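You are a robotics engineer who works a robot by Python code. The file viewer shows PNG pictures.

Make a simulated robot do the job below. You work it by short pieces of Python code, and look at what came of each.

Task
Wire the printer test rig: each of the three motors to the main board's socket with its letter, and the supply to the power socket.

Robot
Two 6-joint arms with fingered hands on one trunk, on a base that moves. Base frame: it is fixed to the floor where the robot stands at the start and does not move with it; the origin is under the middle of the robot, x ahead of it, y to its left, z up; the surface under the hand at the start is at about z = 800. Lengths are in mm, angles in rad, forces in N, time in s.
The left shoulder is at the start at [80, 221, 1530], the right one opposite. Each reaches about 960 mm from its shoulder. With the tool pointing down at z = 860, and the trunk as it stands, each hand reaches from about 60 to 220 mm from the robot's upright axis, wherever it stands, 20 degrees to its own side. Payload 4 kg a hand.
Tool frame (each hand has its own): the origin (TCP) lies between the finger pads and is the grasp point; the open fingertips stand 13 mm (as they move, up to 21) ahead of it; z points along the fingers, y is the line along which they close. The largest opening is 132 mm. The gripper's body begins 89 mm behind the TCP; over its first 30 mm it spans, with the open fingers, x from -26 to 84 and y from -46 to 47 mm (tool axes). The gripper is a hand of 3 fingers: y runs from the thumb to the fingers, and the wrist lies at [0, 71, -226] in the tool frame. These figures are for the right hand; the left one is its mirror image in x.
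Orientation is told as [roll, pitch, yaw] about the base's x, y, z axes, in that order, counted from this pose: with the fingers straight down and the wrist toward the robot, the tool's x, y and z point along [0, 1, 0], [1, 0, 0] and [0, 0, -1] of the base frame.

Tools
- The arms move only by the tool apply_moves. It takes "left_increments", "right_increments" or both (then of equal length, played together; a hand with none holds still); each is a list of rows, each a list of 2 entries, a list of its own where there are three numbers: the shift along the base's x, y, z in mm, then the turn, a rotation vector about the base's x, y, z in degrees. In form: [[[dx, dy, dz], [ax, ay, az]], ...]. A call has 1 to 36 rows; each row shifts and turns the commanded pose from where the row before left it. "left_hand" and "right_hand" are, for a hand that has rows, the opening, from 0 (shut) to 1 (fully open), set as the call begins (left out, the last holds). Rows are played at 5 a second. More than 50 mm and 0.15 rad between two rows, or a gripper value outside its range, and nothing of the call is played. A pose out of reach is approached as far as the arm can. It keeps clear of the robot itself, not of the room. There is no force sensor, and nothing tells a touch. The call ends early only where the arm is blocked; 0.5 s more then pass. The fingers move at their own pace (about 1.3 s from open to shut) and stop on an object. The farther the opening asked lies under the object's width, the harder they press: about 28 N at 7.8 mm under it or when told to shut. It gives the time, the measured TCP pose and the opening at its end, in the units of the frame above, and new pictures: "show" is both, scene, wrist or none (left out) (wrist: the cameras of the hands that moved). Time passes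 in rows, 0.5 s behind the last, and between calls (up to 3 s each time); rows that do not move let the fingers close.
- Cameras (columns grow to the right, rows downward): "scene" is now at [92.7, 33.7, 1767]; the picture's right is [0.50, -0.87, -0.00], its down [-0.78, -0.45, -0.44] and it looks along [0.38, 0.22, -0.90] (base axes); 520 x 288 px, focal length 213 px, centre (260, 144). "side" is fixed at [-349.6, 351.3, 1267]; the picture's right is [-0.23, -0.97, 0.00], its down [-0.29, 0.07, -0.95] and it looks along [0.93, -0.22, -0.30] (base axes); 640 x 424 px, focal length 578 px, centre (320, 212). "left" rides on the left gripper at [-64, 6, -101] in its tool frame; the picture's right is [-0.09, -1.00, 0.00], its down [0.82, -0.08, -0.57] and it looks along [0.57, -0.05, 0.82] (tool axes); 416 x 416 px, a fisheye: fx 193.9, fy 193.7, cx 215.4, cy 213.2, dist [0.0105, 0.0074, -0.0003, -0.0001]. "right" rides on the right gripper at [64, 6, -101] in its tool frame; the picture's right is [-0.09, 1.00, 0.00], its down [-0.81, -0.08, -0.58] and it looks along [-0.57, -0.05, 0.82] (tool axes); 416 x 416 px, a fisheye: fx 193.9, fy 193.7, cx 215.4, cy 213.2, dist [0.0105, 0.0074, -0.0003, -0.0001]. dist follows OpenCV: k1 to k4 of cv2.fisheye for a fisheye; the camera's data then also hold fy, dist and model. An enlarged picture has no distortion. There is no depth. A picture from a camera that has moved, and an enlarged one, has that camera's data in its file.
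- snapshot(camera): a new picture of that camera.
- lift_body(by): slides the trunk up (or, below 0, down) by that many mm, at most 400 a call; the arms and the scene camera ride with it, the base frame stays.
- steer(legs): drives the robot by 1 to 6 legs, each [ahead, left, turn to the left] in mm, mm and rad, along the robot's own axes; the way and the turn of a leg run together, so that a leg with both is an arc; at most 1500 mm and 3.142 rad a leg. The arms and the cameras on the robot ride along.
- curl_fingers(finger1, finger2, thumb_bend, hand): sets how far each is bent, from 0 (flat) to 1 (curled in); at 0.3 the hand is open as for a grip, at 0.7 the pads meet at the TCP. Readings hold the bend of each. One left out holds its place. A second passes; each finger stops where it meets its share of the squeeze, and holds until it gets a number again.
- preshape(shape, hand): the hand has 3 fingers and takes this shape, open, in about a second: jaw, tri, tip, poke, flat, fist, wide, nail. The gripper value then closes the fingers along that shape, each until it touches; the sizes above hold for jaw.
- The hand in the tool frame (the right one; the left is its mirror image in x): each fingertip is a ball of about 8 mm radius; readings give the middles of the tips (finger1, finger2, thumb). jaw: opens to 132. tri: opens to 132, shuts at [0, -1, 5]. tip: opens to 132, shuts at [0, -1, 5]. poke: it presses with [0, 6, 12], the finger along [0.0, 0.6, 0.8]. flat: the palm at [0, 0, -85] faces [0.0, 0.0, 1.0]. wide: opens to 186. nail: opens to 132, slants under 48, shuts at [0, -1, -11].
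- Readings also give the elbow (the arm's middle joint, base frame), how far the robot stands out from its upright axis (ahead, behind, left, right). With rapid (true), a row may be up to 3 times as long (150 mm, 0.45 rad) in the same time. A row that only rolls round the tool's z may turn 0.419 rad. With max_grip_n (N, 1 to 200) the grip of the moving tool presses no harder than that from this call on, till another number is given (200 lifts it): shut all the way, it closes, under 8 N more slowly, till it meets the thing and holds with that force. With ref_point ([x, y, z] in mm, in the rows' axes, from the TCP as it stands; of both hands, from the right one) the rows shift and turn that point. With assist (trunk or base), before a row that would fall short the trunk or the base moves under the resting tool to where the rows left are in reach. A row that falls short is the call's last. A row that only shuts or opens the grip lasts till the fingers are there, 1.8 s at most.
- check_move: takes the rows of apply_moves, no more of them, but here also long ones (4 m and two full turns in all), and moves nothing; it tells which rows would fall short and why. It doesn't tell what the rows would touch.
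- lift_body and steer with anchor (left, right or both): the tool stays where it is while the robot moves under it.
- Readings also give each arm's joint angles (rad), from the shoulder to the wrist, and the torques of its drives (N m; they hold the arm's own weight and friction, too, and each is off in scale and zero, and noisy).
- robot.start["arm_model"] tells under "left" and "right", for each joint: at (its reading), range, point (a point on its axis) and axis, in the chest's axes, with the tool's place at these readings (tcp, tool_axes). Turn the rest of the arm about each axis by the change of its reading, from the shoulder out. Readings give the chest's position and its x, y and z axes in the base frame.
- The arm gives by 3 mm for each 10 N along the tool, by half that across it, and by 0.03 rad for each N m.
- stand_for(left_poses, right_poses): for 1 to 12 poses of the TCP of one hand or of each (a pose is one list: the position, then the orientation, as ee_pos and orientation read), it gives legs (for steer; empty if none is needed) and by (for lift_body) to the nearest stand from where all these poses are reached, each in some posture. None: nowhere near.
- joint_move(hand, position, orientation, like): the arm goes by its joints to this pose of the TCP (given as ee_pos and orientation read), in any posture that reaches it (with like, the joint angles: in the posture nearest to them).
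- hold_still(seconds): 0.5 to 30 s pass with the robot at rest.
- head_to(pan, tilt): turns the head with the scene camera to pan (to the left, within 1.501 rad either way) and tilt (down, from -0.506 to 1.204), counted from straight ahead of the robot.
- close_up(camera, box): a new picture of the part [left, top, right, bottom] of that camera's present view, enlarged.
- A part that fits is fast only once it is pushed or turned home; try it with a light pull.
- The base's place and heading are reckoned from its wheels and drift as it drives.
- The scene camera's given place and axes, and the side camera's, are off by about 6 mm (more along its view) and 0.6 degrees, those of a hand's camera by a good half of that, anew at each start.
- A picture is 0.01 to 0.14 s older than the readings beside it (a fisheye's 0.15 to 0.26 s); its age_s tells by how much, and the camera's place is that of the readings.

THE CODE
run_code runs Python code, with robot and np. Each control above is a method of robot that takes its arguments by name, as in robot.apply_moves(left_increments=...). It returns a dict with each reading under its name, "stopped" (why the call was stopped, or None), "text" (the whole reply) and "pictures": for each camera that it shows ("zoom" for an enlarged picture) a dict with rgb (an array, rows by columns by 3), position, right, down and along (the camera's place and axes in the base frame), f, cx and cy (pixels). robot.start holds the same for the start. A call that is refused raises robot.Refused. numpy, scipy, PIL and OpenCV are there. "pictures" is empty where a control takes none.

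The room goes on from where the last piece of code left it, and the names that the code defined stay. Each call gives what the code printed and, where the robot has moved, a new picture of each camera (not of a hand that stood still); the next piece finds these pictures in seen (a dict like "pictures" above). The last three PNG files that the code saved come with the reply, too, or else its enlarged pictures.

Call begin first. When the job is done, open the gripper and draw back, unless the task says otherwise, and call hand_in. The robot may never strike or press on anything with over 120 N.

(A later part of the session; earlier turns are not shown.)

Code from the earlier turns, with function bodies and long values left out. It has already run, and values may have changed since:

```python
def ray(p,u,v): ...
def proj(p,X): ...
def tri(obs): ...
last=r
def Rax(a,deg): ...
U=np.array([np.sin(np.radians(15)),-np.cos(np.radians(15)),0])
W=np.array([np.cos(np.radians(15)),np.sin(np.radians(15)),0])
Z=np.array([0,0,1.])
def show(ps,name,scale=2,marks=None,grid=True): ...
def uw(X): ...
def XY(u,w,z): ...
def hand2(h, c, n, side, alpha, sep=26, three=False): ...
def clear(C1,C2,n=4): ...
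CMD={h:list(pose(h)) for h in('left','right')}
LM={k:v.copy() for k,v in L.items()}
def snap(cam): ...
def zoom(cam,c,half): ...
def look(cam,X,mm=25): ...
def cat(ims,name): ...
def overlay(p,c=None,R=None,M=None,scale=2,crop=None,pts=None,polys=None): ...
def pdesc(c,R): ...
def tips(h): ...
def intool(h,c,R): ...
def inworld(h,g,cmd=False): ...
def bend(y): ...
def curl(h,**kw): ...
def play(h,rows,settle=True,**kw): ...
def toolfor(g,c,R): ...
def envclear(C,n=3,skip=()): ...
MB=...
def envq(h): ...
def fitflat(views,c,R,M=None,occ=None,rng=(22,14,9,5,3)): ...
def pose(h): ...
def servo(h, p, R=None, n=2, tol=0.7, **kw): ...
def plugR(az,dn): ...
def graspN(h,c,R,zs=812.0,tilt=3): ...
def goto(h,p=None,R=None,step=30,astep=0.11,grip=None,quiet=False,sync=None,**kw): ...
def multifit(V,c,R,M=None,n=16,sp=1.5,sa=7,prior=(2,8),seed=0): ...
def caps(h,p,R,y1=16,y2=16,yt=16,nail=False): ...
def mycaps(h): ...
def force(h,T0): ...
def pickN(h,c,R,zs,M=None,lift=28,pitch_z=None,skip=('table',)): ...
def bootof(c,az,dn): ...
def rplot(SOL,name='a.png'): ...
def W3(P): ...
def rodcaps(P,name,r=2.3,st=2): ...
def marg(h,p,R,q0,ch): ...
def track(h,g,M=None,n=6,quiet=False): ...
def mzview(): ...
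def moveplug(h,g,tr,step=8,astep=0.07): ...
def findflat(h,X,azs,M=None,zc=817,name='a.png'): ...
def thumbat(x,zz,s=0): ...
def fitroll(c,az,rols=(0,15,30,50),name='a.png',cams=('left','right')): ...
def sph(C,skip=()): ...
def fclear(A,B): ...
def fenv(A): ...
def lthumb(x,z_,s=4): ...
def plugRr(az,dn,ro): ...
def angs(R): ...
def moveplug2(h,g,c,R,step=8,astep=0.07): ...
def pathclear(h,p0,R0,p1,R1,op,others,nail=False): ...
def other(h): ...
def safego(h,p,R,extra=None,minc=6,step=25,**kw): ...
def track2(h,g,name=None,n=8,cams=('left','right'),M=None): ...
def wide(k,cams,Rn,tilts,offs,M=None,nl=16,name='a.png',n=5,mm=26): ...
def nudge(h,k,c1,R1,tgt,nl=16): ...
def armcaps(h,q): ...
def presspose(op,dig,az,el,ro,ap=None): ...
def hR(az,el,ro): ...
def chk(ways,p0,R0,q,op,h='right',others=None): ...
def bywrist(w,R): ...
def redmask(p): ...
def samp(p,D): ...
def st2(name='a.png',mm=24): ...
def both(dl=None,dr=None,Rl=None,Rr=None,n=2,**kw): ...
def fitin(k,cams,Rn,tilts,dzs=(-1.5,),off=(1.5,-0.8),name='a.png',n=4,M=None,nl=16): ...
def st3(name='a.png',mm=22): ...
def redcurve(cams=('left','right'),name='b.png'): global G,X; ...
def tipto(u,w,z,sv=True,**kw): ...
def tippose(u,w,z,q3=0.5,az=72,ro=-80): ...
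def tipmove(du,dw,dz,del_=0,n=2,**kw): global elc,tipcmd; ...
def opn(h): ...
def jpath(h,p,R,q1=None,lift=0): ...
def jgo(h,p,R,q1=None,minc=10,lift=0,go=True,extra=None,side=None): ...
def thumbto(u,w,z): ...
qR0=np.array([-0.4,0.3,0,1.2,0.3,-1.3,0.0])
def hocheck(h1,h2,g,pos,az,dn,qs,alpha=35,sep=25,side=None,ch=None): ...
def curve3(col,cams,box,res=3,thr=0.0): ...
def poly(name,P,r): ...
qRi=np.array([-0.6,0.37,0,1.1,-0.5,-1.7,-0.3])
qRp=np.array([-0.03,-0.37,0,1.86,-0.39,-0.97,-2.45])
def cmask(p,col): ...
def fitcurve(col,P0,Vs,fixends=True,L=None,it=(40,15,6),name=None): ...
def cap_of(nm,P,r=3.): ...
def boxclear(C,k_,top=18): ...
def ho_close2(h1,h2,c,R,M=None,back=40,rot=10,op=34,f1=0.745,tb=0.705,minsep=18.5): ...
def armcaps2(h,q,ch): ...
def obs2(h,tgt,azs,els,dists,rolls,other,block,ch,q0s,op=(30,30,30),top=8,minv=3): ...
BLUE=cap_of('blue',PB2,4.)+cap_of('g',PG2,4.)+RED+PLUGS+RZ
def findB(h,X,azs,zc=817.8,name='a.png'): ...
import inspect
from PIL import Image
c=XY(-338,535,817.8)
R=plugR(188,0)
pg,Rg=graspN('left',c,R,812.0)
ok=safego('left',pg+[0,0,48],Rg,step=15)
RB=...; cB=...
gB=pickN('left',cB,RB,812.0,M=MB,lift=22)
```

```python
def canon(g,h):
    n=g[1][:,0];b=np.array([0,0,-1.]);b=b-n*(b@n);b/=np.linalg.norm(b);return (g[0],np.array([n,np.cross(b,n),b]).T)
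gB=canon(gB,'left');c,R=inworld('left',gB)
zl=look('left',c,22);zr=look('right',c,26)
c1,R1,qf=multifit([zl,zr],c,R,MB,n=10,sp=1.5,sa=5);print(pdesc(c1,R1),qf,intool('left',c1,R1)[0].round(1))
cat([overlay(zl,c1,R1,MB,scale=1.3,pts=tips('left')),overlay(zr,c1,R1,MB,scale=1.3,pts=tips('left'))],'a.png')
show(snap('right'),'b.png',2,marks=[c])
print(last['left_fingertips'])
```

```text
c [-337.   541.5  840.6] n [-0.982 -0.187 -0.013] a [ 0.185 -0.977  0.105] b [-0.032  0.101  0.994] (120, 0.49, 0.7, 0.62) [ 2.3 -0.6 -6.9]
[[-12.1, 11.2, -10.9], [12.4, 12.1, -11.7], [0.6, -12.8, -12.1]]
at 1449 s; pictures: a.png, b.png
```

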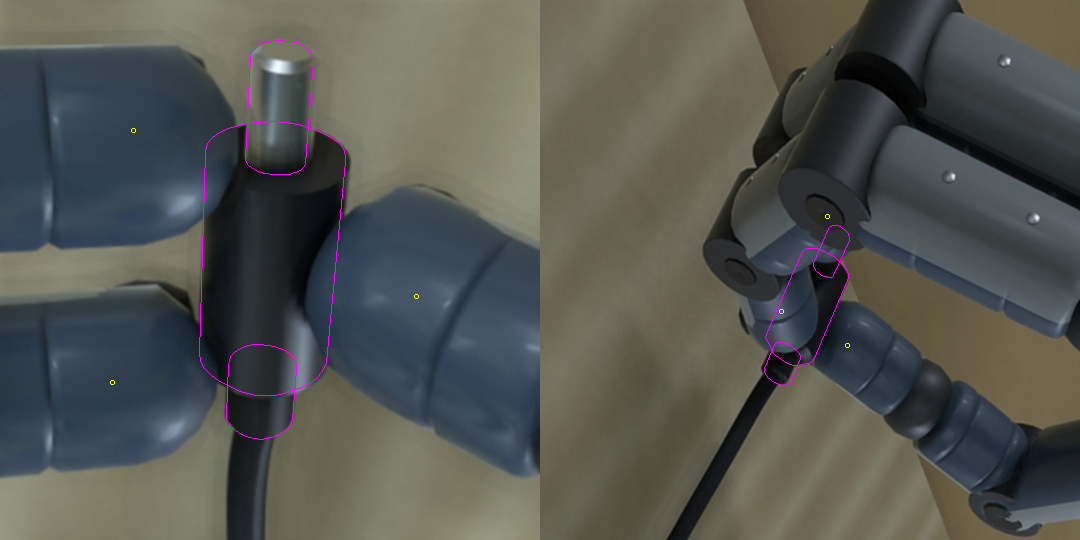

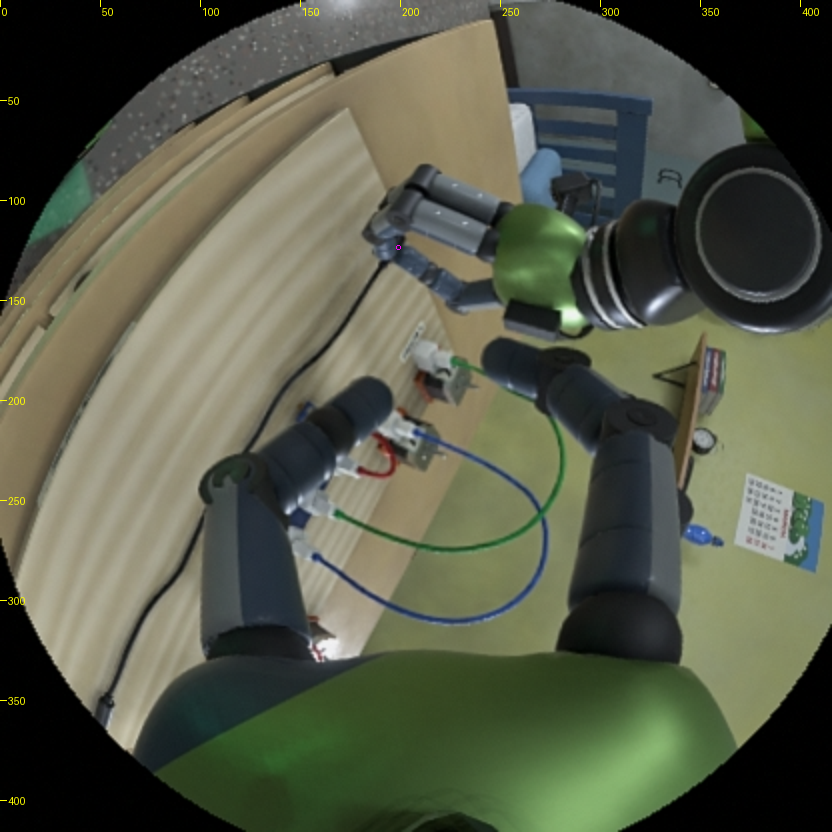

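```python
h='left'
gB=canon(intool(h,c1,R1),h)
T0=envq(h)
goto(h,CMD[h][0]+[0,0,-(c1[2]-819.5)],step=6,quiet=True,sync=False)
print('z',pose(h)[0][2],'F',force(h,T0),[t[2].round(1) for t in tips(h)])
play(h,[[[0,0,0],[0,0,0]]]*2,left_hand=19/132,max_grip_n=200)
print('open',last['left_fingertips'],'F',force(h,T0))
z0=pose(h)[0][2];zc0=CMD[h][0][2]
for i in range(6):
    goto(h,CMD[h][0]+[0,0,-1.2],quiet=True,sync=False)
    lag=(pose(h)[0][2]-z0)-(CMD[h][0][2]-zc0);F=force(h,T0);print('  z',pose(h)[0][2].round(1),'lag',round(lag,1),'F',F,[t[2].round(1) for t in tips(h)])
    if F>5.0 or lag>2.4: break
c,R=inworld(h,gB);c[2]=817.8
z=look(h,c,26);cB,RB,qf=fitflat([z],c,plugR(190,0),MB,occ=mycaps(h),rng=(14,9,5,3));print(pdesc(cB,RB),qf)
print('tips',[(RB.T@(t-cB)).round(1) for t in tips(h)])
cat([overlay(z,cB,RB,MB,scale=1.3,pts=tips(h))],'a.png')
```

```text
z 812.907398067074 F 0.9 [np.float64(824.4), np.float64(825.2), np.float64(824.3)]
open [[-12.4, 16.0, -9.8], [12.7, 17.3, -11.2], [-0.5, -18.0, -11.8]] F 0.3
  z 811.1 lag -0.6 F 0.5 [np.float64(821.8), np.float64(823.3), np.float64(821.8)]
  z 810.9 lag 0.4 F 3.0 [np.float64(821.6), np.float64(823.1), np.float64(821.7)]
  z 811.1 lag 1.8 F 3.3 [np.float64(821.7), np.float64(823.2), np.float64(823.3)]
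left at uw [-338.3  540.4  810.5] err [1.7 0.3 3.3] [ 0.1 -0.1  0.4] q [-0.61 -0.02  0.    1.38 -0.54 -0.93 -2.15]
  z 810.5 lag 2.4 F 6.0 [np.float64(821.1), np.float64(822.6), np.float64(821.7)]
c [-337.1  541.7  817.8] n [-0.981 -0.194  0.   ] a [ 0.194 -0.981  0.   ] b [0. 0. 1.] (153, 0.86, 0.68)
tips [array([14.5, 15.9,  3.3]), array([-10.5,  18.2,   4.8]), array([  0.1, -17.7,   3.9])]
at 1456 s; pictures: scene, left, side, a.png
```

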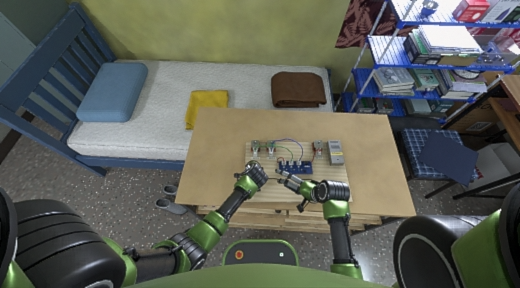

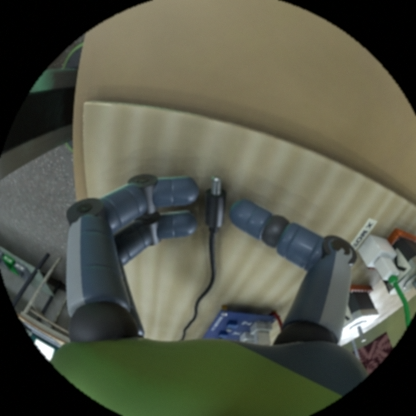

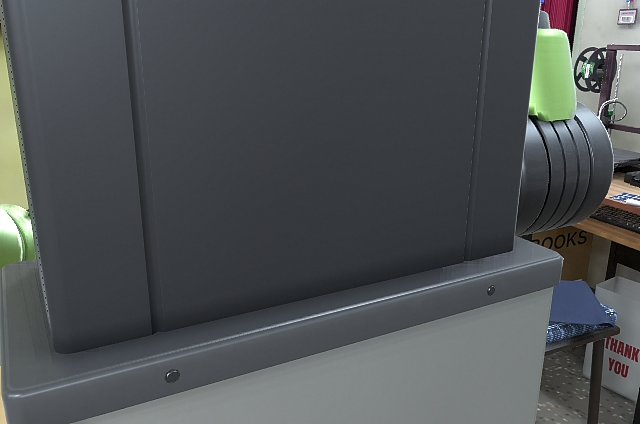

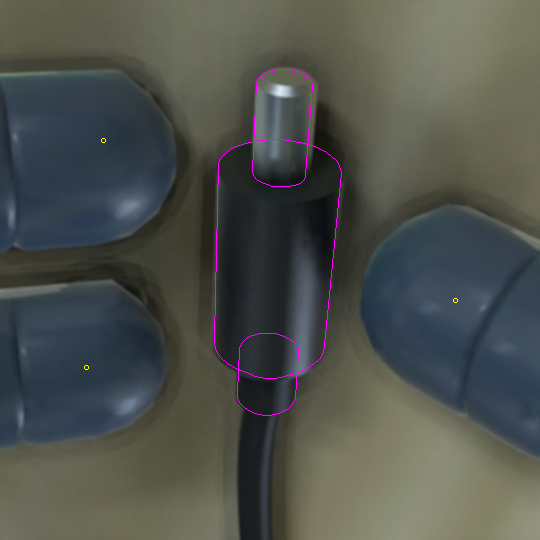

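```python
h='left'
goto(h,CMD[h][0]+[0,0,4.0],quiet=True,sync=False)
T=[RB.T@(t-cB) for t in tips(h)];dx=(T[0][0]+T[1][0])/2;dy=((T[0][1]+T[1][1])/2+T[2][1])/2
print('dx,dy',dx,dy)
goto(h,CMD[h][0]-dx*RB[:,0]-dy*RB[:,1],quiet=True,sync=False)
T0=envq(h)
for i in range(4):
    goto(h,CMD[h][0]+[0,0,-1.3],quiet=True,sync=False);F=force(h,T0)
    print('F',F,[(RB.T@(t-cB)).round(1) for t in tips(h)])
    if F>4: break
play(h,[[[0,0,0],[0,0,0]]]*3,left_hand=0.0,max_grip_n=5)
print(last['left_fingertips'],[(RB.T@(t-cB)).round(1) for t in tips(h)])
g=intool(h,cB,RB);g=(np.array([0,-0.5,g[0][2]]),g[1])
goto(h,CMD[h][0]+[0,0,22],step=7,quiet=True,sync=False)
c,R=inworld(h,g)
zl=look('left',c,22);zr=look('right',c,26)
c1,R1,qf=multifit([zl,zr],c,R,MB,n=10,sp=1.5,sa=5);print(pdesc(c1,R1),qf,intool('left',c1,R1)[0].round(1))
gB=canon(intool(h,c1,R1),h);print(gB[1].round(3))
cat([overlay(zl,c1,R1,MB,scale=1.3,pts=tips('left')),overlay(zr,c1,R1,MB,scale=1.3,pts=tips('left'))],'a.png')
print(last['left_fingertips'])
```

```text
left at uw [-337.3  539.6  812.7] err [ 2.8 -0.5  1.6] [0.  0.1 0.2] q [-0.61 -0.02  0.    1.39 -0.53 -0.94 -2.16]
dx,dy 1.160430796448635 -0.24428721516268226
F 1.7 [array([13.6, 16.1,  4. ]), array([-11.4,  18.5,   5.5]), array([ -0.3, -18.4,   4.6])]
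left at uw [-338.1  542.5  811.1] err [0.8 2.4 2.6] [0.  0.1 0.2] q [-0.61 -0.02  0.    1.38 -0.54 -0.93 -2.16]
F 2.5 [array([13.9, 13.8,  4. ]), array([-11.1,  16.2,   5.4]), array([ -1.2, -20.5,   5.6])]
left at uw [-337.7  542.8  810.7] err [1.1 2.7 3.4] [ 0.1 -0.2  0.3] q [-0.61 -0.02  0.    1.38 -0.54 -0.93 -2.15]
F 6.7 [array([13.5, 13.7,  3.4]), array([-11.5,  16.1,   4.9]), array([  0.2, -20.3,   3.9])]
[[-12.5, 11.2, -10.0], [11.8, 11.2, -10.6], [0.2, -12.4, -13.6]] [array([13.6,  9.1,  2. ]), array([-10.6,  10.2,   2.7]), array([ -0.1, -14. ,   4.4])]
c [-336.3  541.4  837.2] n [-0.99  -0.135  0.043] a [ 0.134 -0.991 -0.016] b [ 0.045 -0.01   0.999] (113, 0.53, 0.69, 0.6) [ 0.7 -0.7 -7.6]
[[-0.999 -0.011  0.043]
 [-0.011  1.     0.   ]
 [-0.043 -0.    -0.999]]
[[-11.8, 11.0, -10.0], [11.8, 11.2, -10.6], [-0.1, -13.3, -12.3]]
at 1466 s; pictures: scene, left, side, a.png
```

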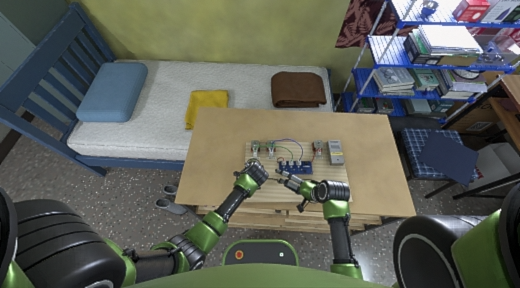

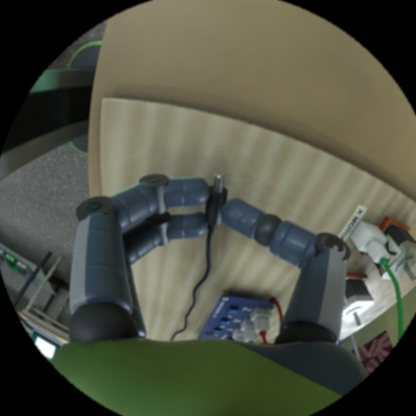

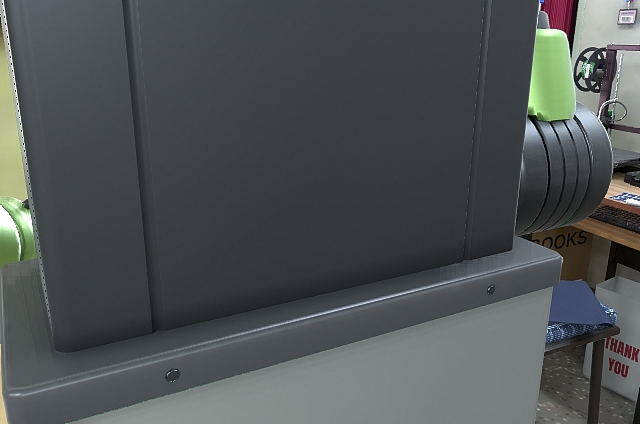

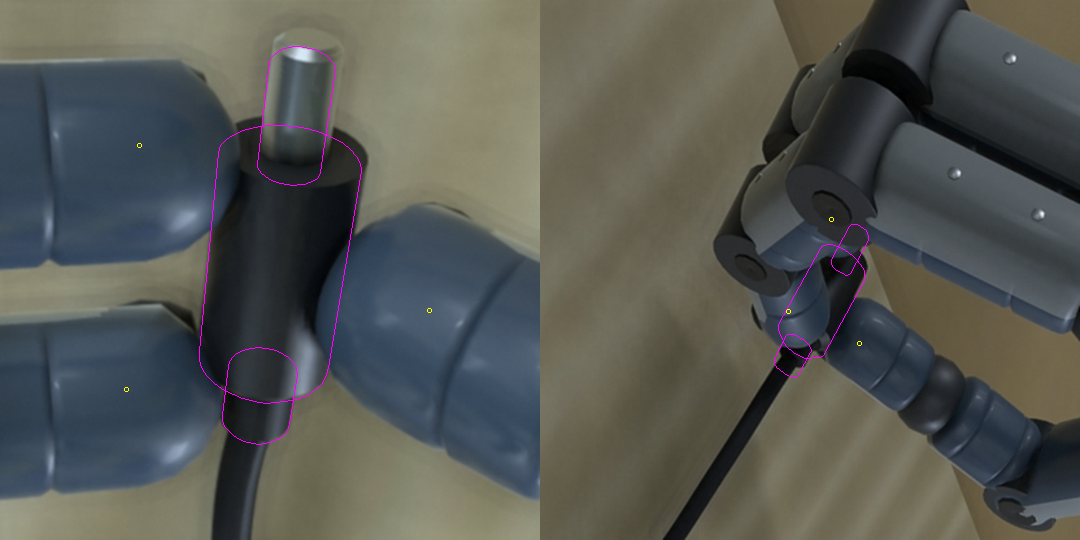

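```python
qs=[last['right_joint angles'],qRp,qRi,qR0]
for pos,az,dn in [((-330,535,852),195,40),((-330,535,860),195,35),((-330,535,862),195,45),((-330,535,870),195,30),((-330,535,856),200,40),((-330,535,856),190,40)]:
    R=plugR(az,dn);sd=-R[:,1]*np.sign(R[:,1]@W);sd=Rax(R[:,0],-7)@sd
    hocheck('left','right',gB,pos,az,dn,qs,alpha=38,sep=23.5,side=sd)
    p2,R2=hand2('right',XY(*pos)-4.5*R[:,0],R[:,0],sd,38,23.5)
    p1,R1_=toolfor(gB,XY(*pos),R);C1=caps('left',p1,R1_,11.2,11.2,13,nail=True)
    print('   ',envclear(caps('right',p2,R2,25,70,28),2),clear(C1,caps('right',p2,R2,25,70,28),2),clear(C1,caps('right',p2,R2,11.5,70,12),2))
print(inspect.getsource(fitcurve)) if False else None
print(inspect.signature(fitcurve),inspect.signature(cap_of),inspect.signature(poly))
```

```text
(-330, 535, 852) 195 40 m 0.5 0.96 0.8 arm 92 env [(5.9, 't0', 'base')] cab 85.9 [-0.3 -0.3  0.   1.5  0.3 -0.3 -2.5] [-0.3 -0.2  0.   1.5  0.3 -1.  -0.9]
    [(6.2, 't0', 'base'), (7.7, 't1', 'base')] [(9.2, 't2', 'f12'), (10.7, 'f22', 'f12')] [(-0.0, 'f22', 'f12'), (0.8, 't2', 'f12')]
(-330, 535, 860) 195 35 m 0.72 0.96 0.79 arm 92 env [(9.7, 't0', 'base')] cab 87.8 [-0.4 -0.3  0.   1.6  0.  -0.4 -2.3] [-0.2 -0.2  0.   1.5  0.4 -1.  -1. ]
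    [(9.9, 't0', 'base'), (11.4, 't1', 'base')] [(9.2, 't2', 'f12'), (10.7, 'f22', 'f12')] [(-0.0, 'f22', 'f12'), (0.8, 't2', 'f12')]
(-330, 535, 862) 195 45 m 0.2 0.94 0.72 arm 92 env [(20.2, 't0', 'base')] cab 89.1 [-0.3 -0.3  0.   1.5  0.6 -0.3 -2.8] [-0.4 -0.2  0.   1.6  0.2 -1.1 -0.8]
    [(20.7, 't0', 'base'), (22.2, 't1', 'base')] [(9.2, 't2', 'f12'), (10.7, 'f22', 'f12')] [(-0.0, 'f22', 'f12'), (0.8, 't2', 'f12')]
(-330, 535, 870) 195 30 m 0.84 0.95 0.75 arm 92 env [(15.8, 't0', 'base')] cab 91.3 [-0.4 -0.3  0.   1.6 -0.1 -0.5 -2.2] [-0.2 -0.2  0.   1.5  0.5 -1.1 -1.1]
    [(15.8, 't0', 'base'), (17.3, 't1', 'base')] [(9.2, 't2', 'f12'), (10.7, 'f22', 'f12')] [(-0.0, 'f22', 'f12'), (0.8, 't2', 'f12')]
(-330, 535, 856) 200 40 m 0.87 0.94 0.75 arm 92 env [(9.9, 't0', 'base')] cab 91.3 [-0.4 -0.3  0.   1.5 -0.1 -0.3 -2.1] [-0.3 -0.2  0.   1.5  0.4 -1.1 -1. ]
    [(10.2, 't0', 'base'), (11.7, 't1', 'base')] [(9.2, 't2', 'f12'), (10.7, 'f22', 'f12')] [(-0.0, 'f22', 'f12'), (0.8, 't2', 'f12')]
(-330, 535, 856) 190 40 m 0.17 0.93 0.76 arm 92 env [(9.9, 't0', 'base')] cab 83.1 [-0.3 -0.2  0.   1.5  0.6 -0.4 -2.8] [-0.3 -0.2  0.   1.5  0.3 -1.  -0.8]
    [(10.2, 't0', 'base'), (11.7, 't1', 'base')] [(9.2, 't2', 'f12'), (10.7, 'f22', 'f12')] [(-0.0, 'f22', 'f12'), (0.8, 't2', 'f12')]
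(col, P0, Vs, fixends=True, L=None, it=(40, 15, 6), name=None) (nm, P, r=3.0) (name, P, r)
at 1466 s; pictures: none, as the robot has not moved
```

```python
print(moveplug('left',gB,((-333,538,850),194,18)))
print(moveplug('left',gB,((-330,535,864),198,36)))
c,R=inworld('left',gB)
curl('right',finger1=bend(24),thumb_bend=bend(28),finger2=bend(70))
def sideof(R,roll=-7):
    n=R[:,0];sd=np.cross(Z,n);sd/=np.linalg.norm(sd);sd*=-np.sign(sd@W);return Rax(n,roll)@sd
sd=sideof(R);p2,R2=hand2('right',c-4.5*R[:,0],R[:,0],sd,38,23.5)
print(uw(p2),uw(sd),uw(p2-60*R2[:,2]+25*sd))
ok=safego('right',p2-55*R2[:,2]+25*sd,R2)
zl=look('left',c,22);zr=look('right',c,26)
c1,R1,qf=multifit([zl,zr],c,R,MB,n=10,sp=1.5,sa=5);print(pdesc(c1,R1),qf,intool('left',c1,R1)[0].round(1))
cat([overlay(zl,c1,R1,MB,scale=1.3,pts=tips('left')),overlay(zr,c1,R1,MB,scale=1.3,pts=tips('left'))],'a.png')
vr=snap('right');vl=snap('left');show([vl,vr],'b.png',1.7,marks=[c1])
print(last['left_fingertips'])
```

```text
((-333, 538, 850), 194, 18) margin 0.94 [(28.7, 'f12', 'base')] [(79.8, 't0', 'plugmX')]
True
((-330, 535, 864), 198, 36) margin 0.88 [(38.7, 'f12', 'base')] [(91.7, 't0', 'plugmX')]
True
right tips [[12.4, 25.4, 5.3], [-12.1, 69.9, 5.0], [-0.1, -30.3, 4.1]] [0.6, 0.32, 0.57]
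[-319.016  540.991  868.192] [ 0.379 -0.92  -0.099] [-259.155  496.01   889.767]
  clear 33.4 [26.3, 99.0]
c [-332.8  534.7  864.1] n [-0.784 -0.238 -0.573] a [ 0.266 -0.963  0.036] b [-0.56  -0.125  0.819] (109, 0.75, 0.7, 0.62) [ -2.4  -0.6 -10.7]
[[-12.4, 11.4, -10.1], [12.1, 11.0, -11.0], [-0.1, -13.3, -12.3]]
at 1475 s; pictures: scene, right, left, side, a.png, b.png
```

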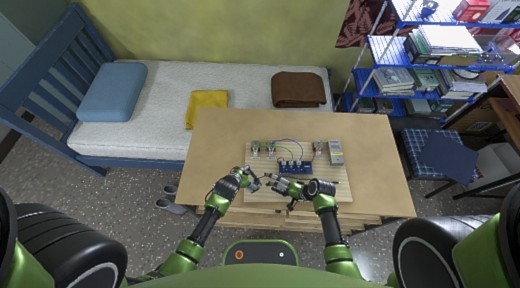

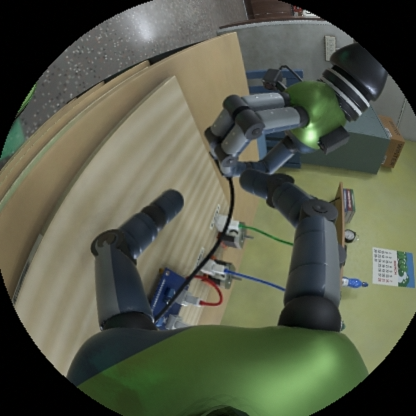

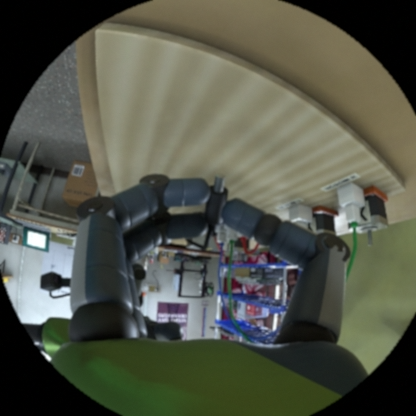

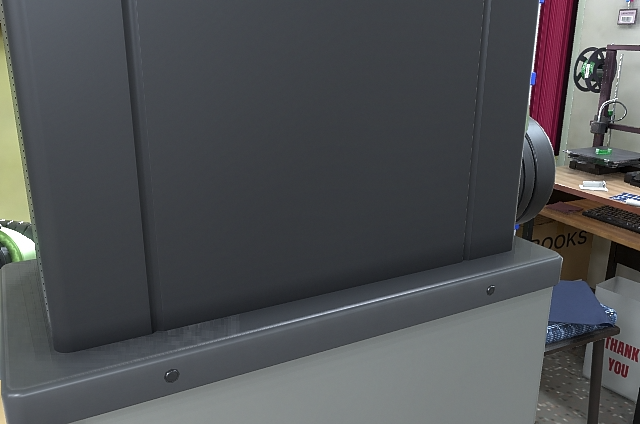

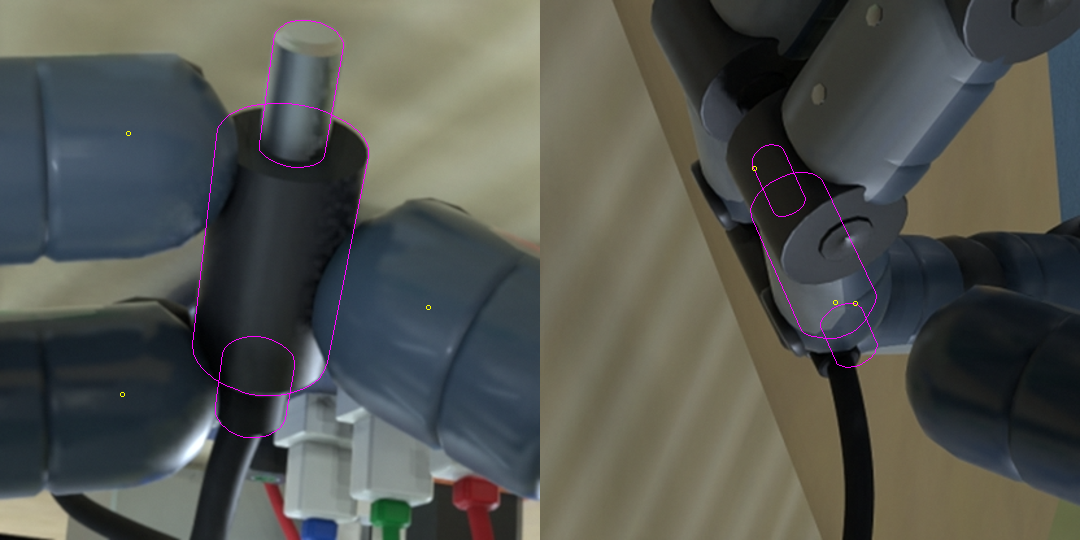

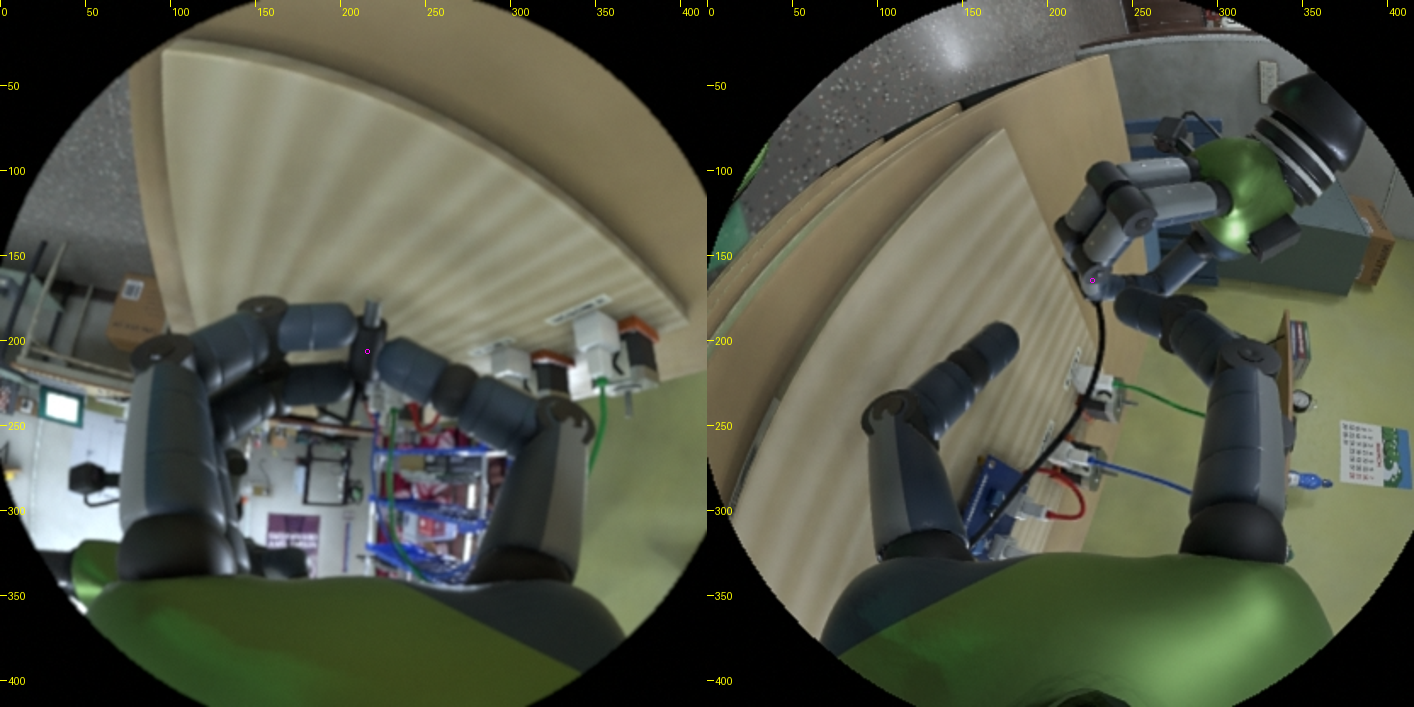

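```python
zs=look('scene',c+60*U,150)
zl=zoom('left',np.array([200,245]),45)
show([zs,zl],'a.png',1.6)
print(zs['rgb'].shape,zl['rgb'].shape)
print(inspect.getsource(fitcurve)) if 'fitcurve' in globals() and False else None
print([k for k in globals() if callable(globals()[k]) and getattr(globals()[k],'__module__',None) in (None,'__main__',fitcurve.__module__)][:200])
```

```text
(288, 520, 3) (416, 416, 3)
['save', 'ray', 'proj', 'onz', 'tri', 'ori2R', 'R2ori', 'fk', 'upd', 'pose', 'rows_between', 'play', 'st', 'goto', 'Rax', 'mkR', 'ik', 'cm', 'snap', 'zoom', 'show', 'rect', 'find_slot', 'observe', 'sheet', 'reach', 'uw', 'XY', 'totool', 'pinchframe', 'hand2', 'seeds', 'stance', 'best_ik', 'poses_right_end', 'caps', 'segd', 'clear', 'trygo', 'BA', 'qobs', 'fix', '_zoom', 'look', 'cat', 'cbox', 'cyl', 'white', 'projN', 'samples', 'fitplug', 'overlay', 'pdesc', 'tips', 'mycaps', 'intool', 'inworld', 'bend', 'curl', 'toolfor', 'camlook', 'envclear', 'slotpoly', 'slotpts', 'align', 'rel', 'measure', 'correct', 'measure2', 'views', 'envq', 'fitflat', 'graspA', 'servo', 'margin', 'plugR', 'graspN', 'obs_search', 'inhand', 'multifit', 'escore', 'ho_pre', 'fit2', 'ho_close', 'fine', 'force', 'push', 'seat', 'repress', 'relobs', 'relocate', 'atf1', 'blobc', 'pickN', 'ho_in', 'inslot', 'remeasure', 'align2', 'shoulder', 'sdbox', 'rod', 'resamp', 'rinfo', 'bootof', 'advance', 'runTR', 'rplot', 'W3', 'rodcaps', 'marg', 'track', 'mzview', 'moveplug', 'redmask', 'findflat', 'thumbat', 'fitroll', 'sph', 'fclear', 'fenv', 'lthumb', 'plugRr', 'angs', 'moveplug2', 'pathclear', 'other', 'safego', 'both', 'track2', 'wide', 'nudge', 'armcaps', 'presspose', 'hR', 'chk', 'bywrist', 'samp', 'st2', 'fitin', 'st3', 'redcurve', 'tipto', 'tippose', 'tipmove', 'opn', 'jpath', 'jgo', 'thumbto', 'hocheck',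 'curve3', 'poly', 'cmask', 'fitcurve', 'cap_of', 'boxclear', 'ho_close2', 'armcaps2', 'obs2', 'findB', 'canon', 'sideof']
at 1475 s; pictures: a.png
```

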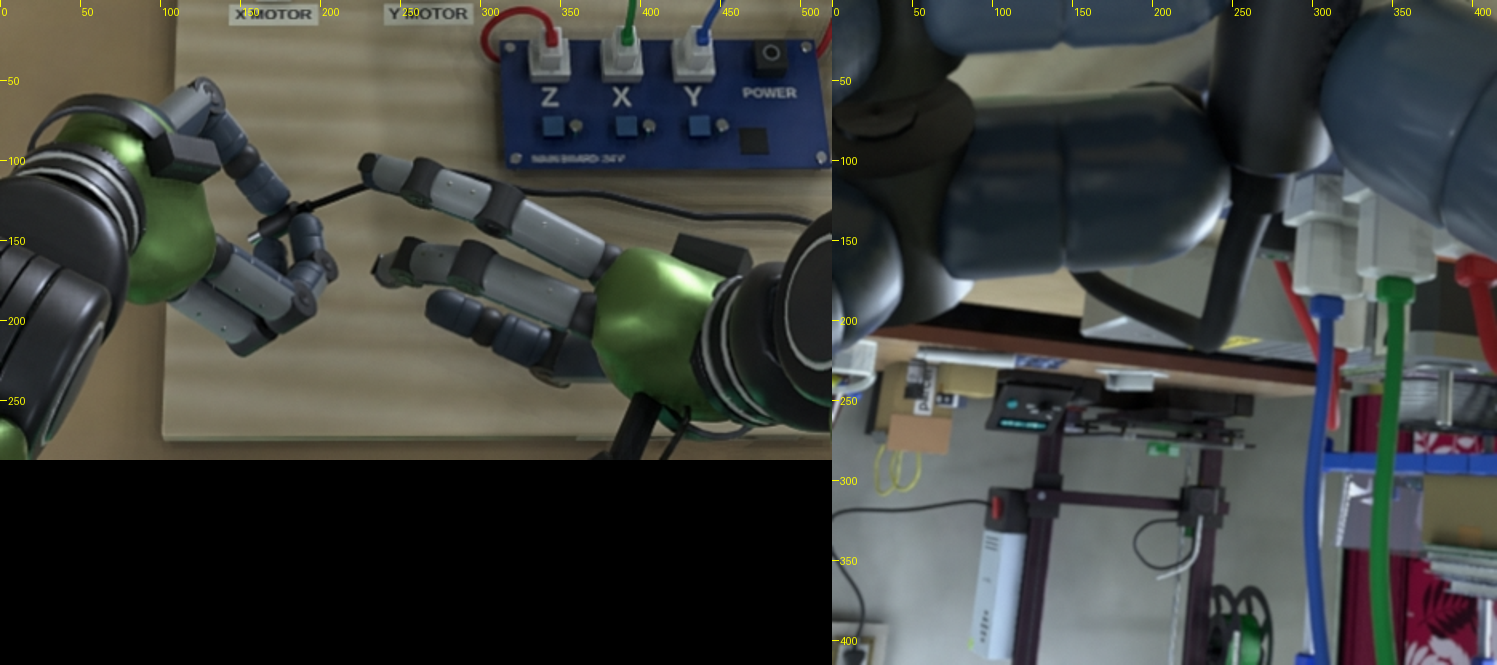

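```python
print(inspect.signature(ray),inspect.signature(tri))
def lift3(vA,ptsA,vB,polyB,rng=(60,400)):
    PB=np.array(polyB,float);t=np.r_[0,np.cumsum(np.linalg.norm(np.diff(PB,axis=0),axis=1))];tt=np.linspace(0,t[-1],600)
    PB=np.c_[np.interp(tt,t,PB[:,0]),np.interp(tt,t,PB[:,1])];out=[]
    for (x,y) in ptsA:
        d=ray(vA,x,y);d=d[1] if isinstance(d,tuple) else d;d=d/np.linalg.norm(d)
        ss=np.arange(*rng,1.0);X=vA['position']+ss[:,None]*d
        e=np.array([np.linalg.norm(PB-proj(vB,x_),axis=1).min() for x_ in X]);i=e.argmin();out.append(X[i]);print(uw(X[i]).round(1),e[i].round(1))
    return np.array(out)
KB=lift3(vr,[(230,179),(232,203),(228,226),(219,244),(202,268),(181,294),(158,318)],zs,[(180,133),(190,129),(228,116),(260,111),(295,112),(330,120),(380,124),(420,135),(500,136)],rng=(100,260))
c,R=inworld('left',gB)
KC=[('k%d'%i,a,b,2.0) for i,(a,b) in enumerate(zip(np.r_[[c-17*R[:,0]],KB[:-1]],KB))]
sd=sideof(R);p2,R2=hand2('right',c-4.5*R[:,0],R[:,0],sd,38,23.5)
C1=mycaps('left')
for back,side_ in [(55,25),(40,18),(30,12),(20,6),(10,2),(0,0)]:
    C=caps('right',p2-back*R2[:,2]+side_*sd,R2,25,70,30);print(back,side_,clear(C,KC,3),clear(C,C1,1))
print(clear(caps('right',p2,R2,11.5,70,12),KC,4))
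```

```text
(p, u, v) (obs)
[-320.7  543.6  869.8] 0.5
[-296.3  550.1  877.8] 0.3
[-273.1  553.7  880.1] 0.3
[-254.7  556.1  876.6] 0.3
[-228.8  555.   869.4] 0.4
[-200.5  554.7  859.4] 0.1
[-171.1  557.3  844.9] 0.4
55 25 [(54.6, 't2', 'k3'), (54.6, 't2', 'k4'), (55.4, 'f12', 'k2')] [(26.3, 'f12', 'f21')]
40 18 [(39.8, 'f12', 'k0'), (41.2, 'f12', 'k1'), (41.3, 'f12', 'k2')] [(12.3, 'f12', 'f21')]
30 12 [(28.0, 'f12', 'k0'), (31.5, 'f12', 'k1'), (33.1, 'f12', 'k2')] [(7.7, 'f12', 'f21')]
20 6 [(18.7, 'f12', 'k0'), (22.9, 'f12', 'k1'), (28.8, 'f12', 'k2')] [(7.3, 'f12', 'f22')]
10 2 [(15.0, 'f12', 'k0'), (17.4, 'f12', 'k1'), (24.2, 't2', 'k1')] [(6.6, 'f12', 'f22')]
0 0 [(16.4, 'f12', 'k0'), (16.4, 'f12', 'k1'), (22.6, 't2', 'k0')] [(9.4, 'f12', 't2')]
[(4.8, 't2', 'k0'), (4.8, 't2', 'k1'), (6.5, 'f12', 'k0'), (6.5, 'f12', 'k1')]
at 1475 s; pictures: none, as the robot has not moved
```

```python
c,R=inworld('left',gB)
cm_=0.5*(c+c1);nm_=R[:,0]+R1[:,0];nm_/=np.linalg.norm(nm_)
sd=sideof(R);p2,R2=hand2('right',cm_-4.5*nm_,nm_,sd,38,23.5)
goto('right',p2-30*R2[:,2]+12*sd,R2,step=12,quiet=True)
goto('right',p2-12*R2[:,2]+3*sd,R2,step=8,quiet=True)
servo('right',p2,R2,step=4)
curl('right',finger1=bend(18),thumb_bend=bend(18))
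print(clear(mycaps('left'),mycaps('right'),2),'tips in plug frame',[(R.T@(t-cm_)).round(1) for t in tips('right')])
zl=look('left',c,26);zr=look('right',c,28)
c1,R1,qf=multifit([zl,zr],c,R,MB,n=10,sp=1.5,sa=5);print(pdesc(c1,R1),qf,intool('left',c1,R1)[0].round(1))
print([(R1.T@(t-c1)).round(1) for t in tips('right')])
cat([overlay(zl,c1,R1,MB,scale=1.4,pts=tips('right')),overlay(zr,c1,R1,MB,scale=1.4,pts=tips('right'))],'a.png')
print(last['left_fingertips'])
```

```text
right servo at [-320.9  539.3  868.8] err [ 0.1 -1.1  0.4] q [-0.22 -0.19  0.    1.5   0.44 -1.08 -1.07]
right tips [[12.5, 20.8, 4.9], [-12.1, 69.9, 5.0], [0.1, -19.7, 3.8]] [0.63, 0.32, 0.63]
[(8.0, 't2', 'f12'), (8.1, 'f22', 'f12')] tips in plug frame [array([-7.7, -0.5, 22.4]), array([-36.6, -32.8,  56.2]), array([ -2.1,   2.7, -19.5])]
c [-332.4  535.   863.7] n [-0.768 -0.239 -0.594] a [ 0.348 -0.935 -0.074] b [-0.537 -0.264  0.801] (85, 0.51, 0.73, 0.64) [ -2.2  -0.7 -10.2]
[array([-9.4, -2.4, 21.2]), array([-38.2, -37.8,  51.7]), array([ -3.4,   4.6, -20.2])]
[[-12.1, 11.2, -10.4], [12.1, 11.1, -10.9], [-0.1, -13.3, -12.3]]
at 1484 s; pictures: scene, right, side, a.png
```

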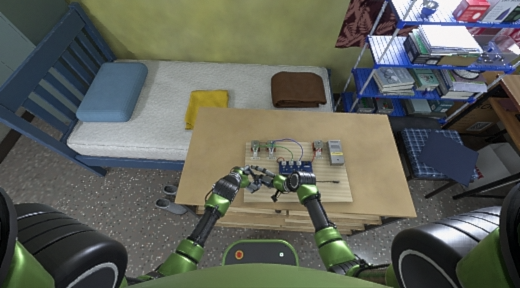

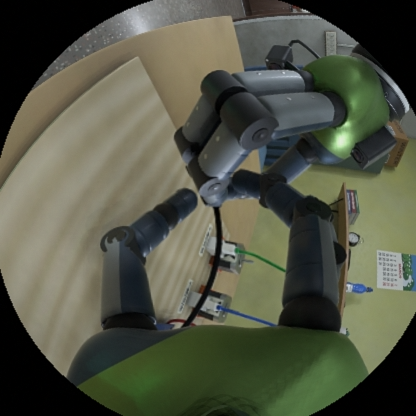

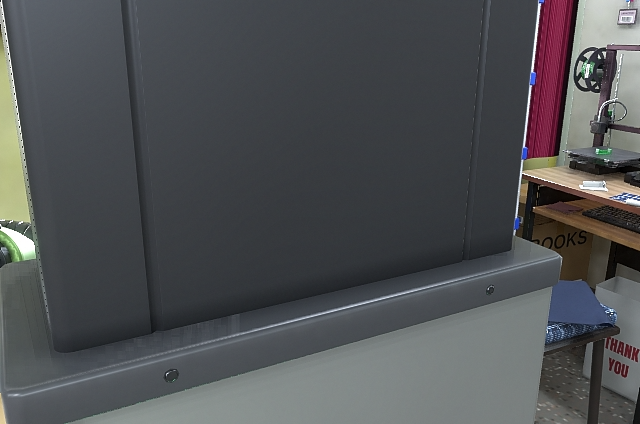

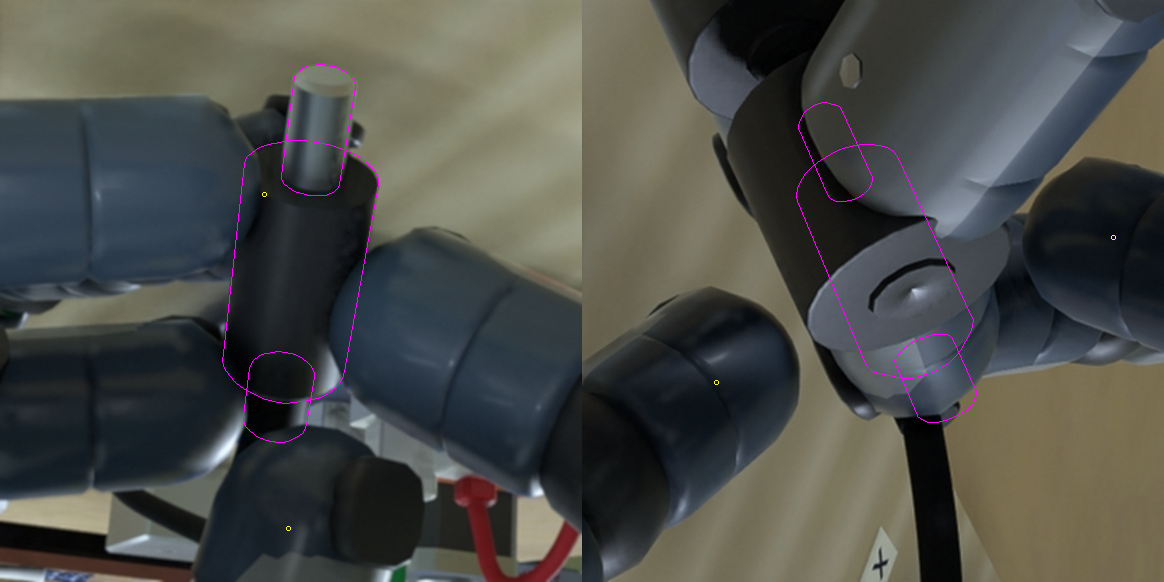

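```python
p,Rt=pose('right');cm_=0.5*(c+c1)
pf=p+Rt@np.array([12.3,9.6,5]);pt=p+Rt@np.array([0,-10.6,4])
a_,b_=R.T@(pf-cm_),R.T@(pt-cm_);print(a_.round(1),b_.round(1))
mid=(a_+b_)/2;d=-mid[1]*R[:,1]+(-4.3-mid[0])*R[:,0];print(uw(d))
servo('right',p+d,tol=0.5)
p,Rt=pose('right');pf=p+Rt@np.array([12.3,9.6,5]);pt=p+Rt@np.array([0,-10.6,4]);a_,b_=R.T@(pf-cm_),R.T@(pt-cm_);print(a_.round(1),b_.round(1))
if abs(a_[1]+b_[1])/2<0.9:
    gR=ho_close2('left','right',cm_,R,M=MB)
    print(gR)
```

```text
[-4.1  2.6 12.5] [ -4.9   0.  -11. ]
[-0.521  1.181 -0.098]
right servo at [-320.9  540.2  869.8] err [ 0.5 -0.3  1.1] q [-0.22 -0.18  0.    1.49  0.44 -1.08 -1.07]
[-4.9  1.8 13.1] [ -5.6  -0.8 -10.4]
right tips [[11.6, 16.8, 5.1], [-12.1, 69.9, 5.0], [0.5, -17.1, 3.9]] [0.65, 0.32, 0.65]
right tips [[11.5, 9.7, 4.3], [-12.1, 69.9, 5.0], [0.4, -11.2, 2.7]] [0.7, 0.32, 0.67]
sep 23.1 [array([-3.3,  2.1, 12.5]), array([-35.3, -33.9,  57.3]), array([ -4.1,   0.2, -10.6])]
left at uw [-353.1  527.   884.6] err [ 0.8  0.6 -0.6] [-0.1  0.3  0.1] q [-0.4  -0.31  0.    1.78 -0.24 -0.68 -2.11]
c [-331.2  536.   865.6] n [-0.7   -0.149 -0.698] a [ 0.258 -0.965 -0.053] b [-0.666 -0.217  0.714] (156, 0.79, 0.77, 0.63)
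tips in plug frame [array([-5.3,  1.9, 11.7]), array([-40.1, -37. ,  49.5]), array([ -4.4,  -0.1, -11.9])] [[12.6, 10.3, 4.0], [-12.1, 69.9, 5.0], [-0.5, -9.3, 1.2]]
(array([ 7.341, -1.174,  7.031]), array([[ 0.402,  0.764,  0.504],
       [-0.431, -0.328,  0.841],
       [ 0.808, -0.555,  0.198]]))
at 1495 s; pictures: scene, right, left, side, a.png
```

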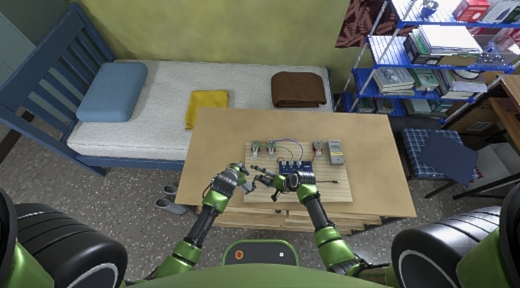

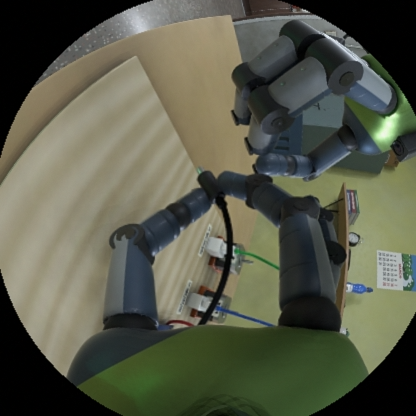

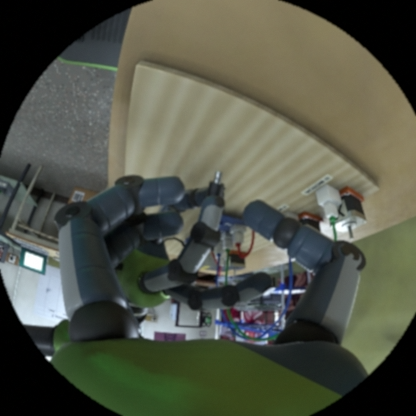

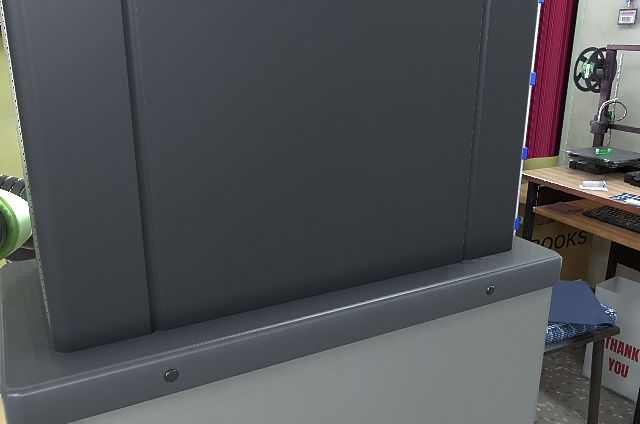

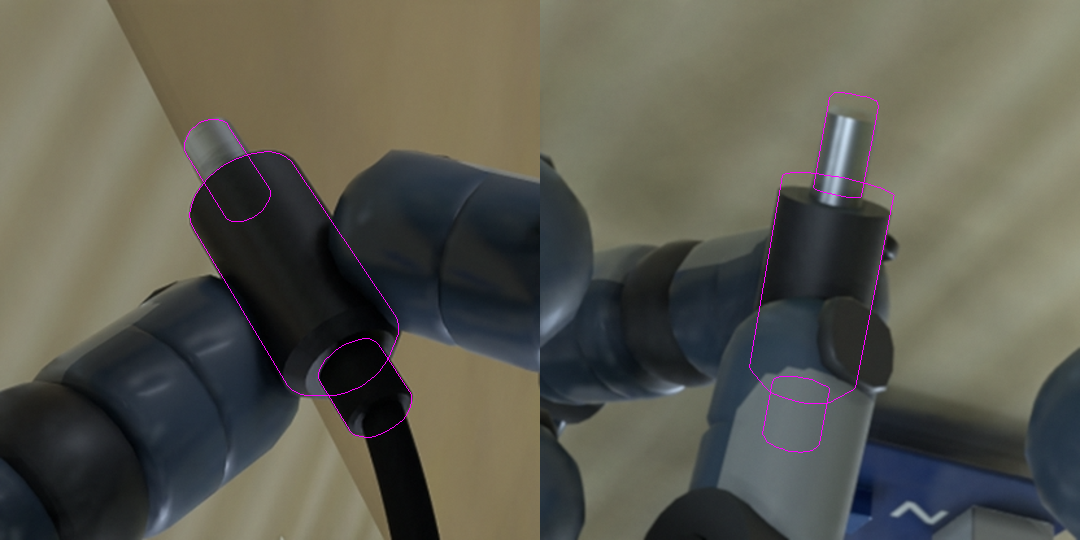

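```python
c,R=inworld('right',gR)
zl=look('left',c,24);zr=look('right',c,24)
res=[multifit([zl,zr],c-s*R[:,0],R,MB,n=10,sp=1.0,sa=4) for s in (0,1.2,2.4)]
for r in res: print(pdesc(r[0],r[1]),r[2])
c1,R1,qf=max(res,key=lambda r:r[2][-1])
print([(R1.T@(x-c1)).round(1) for x in tips('right')])
cat([overlay(zl,c1,R1,MB,scale=1.3),overlay(zr,c1,R1,MB,scale=1.3)],'a.png')
def canon2(g):
    n=g[1][:,0];e=np.array([1.,0,0])*1.0;e=e-n*(e@n);e/=np.linalg.norm(e);return (g[0],np.array([n,np.cross(e,n),e]).T)
gR=canon2(intool('right',c1,R1));print(gR)
ch=np.array(last['chest position'])
def insR(azc):  # plug frame with nose down, third axis (camera side) at azimuth azc
    e=Rax(Z,azc)@U;n=-Z;return np.array([n,np.cross(e,n),e]).T
for azc in range(-180,1,15):
    Rp=insR(azc);p,Rt=toolfor(gR,LM['bP']+11.1*Z,Rp);C=caps('right',p,Rt,10.3,70,9.5)
    m,q=max((marg('right',p,Rt,q0,ch) for q0 in [last['right_joint angles'],qRi,qRp]),key=lambda t:t[0])
    Co=caps('right',p,Rt,17,70,17)
    print(azc,'m',m,q.round(1),envclear(C,2),clear(Co,BLUE,2))
```

```text
c [-331.3  536.1  865.6] n [-0.7   -0.152 -0.698] a [ 0.256 -0.966 -0.047] b [-0.666 -0.212  0.715] (154, 0.75, 0.74, 0.62)
c [-331.3  536.1  865.6] n [-0.7   -0.152 -0.698] a [ 0.256 -0.965 -0.046] b [-0.667 -0.211  0.715] (154, 0.92, 0.74, 0.62)
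c [-331.3  536.1  865.6] n [-0.7   -0.15  -0.698] a [ 0.235 -0.972 -0.027] b [-0.674 -0.183  0.716] (154, 0.59, 0.75, 0.62)
[array([-5.3,  2.1, 11.7]), array([-40.2, -36.6,  49.8]), array([ -4.4,  -0.1, -11.9])]
(array([ 7.318, -1.168,  7.086]), array([[ 0.405,  0.   ,  0.914],
       [-0.431, -0.882,  0.191],
       [ 0.806, -0.472, -0.357]]))
-180 m 0.28 [-0.2  0.1  0.   1.3 -0.4 -1.7  0.3] [(4.6, 't2', 'socks'), (7.5, 'f12', 'socks')] [(-11.7, 'f10', 'blue18'), (-9.3, 'f10', 'blue17')]
-165 m 0.38 [-0.2  0.   0.   1.4 -0.4 -1.6 -0. ] [(4.7, 't2', 'socks'), (7.5, 'f12', 'socks')] [(-11.5, 'f10', 'blue18'), (-10.8, 'f11', 'blue18')]
-150 m 0.5 [-0.1 -0.   0.   1.5 -0.5 -1.5 -0.3] [(4.9, 't2', 'socks'), (7.5, 'f12', 'socks')] [(-5.8, 'f11', 'blue19'), (-5.6, 'f11', 'blue18')]
-135 m 0.64 [-0.1 -0.1  0.   1.5 -0.5 -1.4 -0.6] [(5.0, 't2', 'socks'), (7.5, 'f12', 'socks')] [(-5.9, 'f21', 'blue17'), (-5.1, 'f21', 'blue18')]
-120 m 0.78 [-0.  -0.1  0.   1.5 -0.4 -1.2 -0.9] [(5.0, 't2', 'socks'), (7.5, 'f12', 'socks')] [(-12.2, 'f21', 'blue17'), (-12.0, 'f21', 'blue18')]
-105 m 0.91 [ 0.1 -0.1  0.   1.5 -0.3 -1.1 -1.2] [(4.8, 't2', 'socks'), (7.5, 'f12', 'socks')] [(-6.1, 'f21', 'blue18'), (-5.5, 'f21', 'blue17')]
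-90 m 0.99 [ 0.1 -0.   0.   1.5 -0.2 -1.  -1.6] [(4.6, 't2', 'socks'), (7.5, 'f12', 'socks')] [(2.4, 'f21', 'blue18'), (2.5, 'f22', 'g19')]
-75 m 1.03 [ 0.2  0.   0.   1.4 -0.  -1.  -2. ] [(4.6, 't2', 'socks'), (7.5, 'f12', 'socks')] [(-0.9, 't1', 'rz2'), (-0.4, 't1', 'rz3')]
-60 m 0.68 [ 0.2  0.1  0.   1.4  0.1 -1.  -2.3] [(4.6, 't2', 'socks'), (7.5, 'f12', 'socks')] [(-9.8, 't1', 'rz2'), (-7.7, 't0', 'rz2')]
-45 m 0.36 [ 0.2  0.2  0.   1.3  0.3 -1.  -2.6] [(4.6, 't2', 'socks'), (7.5, 'f12', 'socks')] [(-11.6, 't0', 'rz1'), (-11.6, 't0', 'rz2')]
-30 m 0.08 [ 0.2  0.2  0.   1.1  0.4 -1.1 -2.9] [(4.6, 't2', 'socks'), (7.5, 'f12', 'socks')] [(3.5, 't0', 'rz1'), (3.5, 't0', 'rz2')]
-15 m -1 [ 0.2  0.3  0.   1.1  0.3 -1.2 -3. ] [(4.6, 't2', 'socks'), (7.5, 'f12', 'socks')] [(19.1, 't0', 'rz1'), (19.1, 't0', 'rz2')]
0 m -1 [ 0.1  0.3  0.   1.1  0.2 -1.2 -3. ] [(4.6, 't2', 'socks'), (7.5, 'f12', 'socks')] [(16.1, 't2', 'plugbY'), (23.8, 't2', 'blue20')]
at 1495 s; pictures: a.png
```

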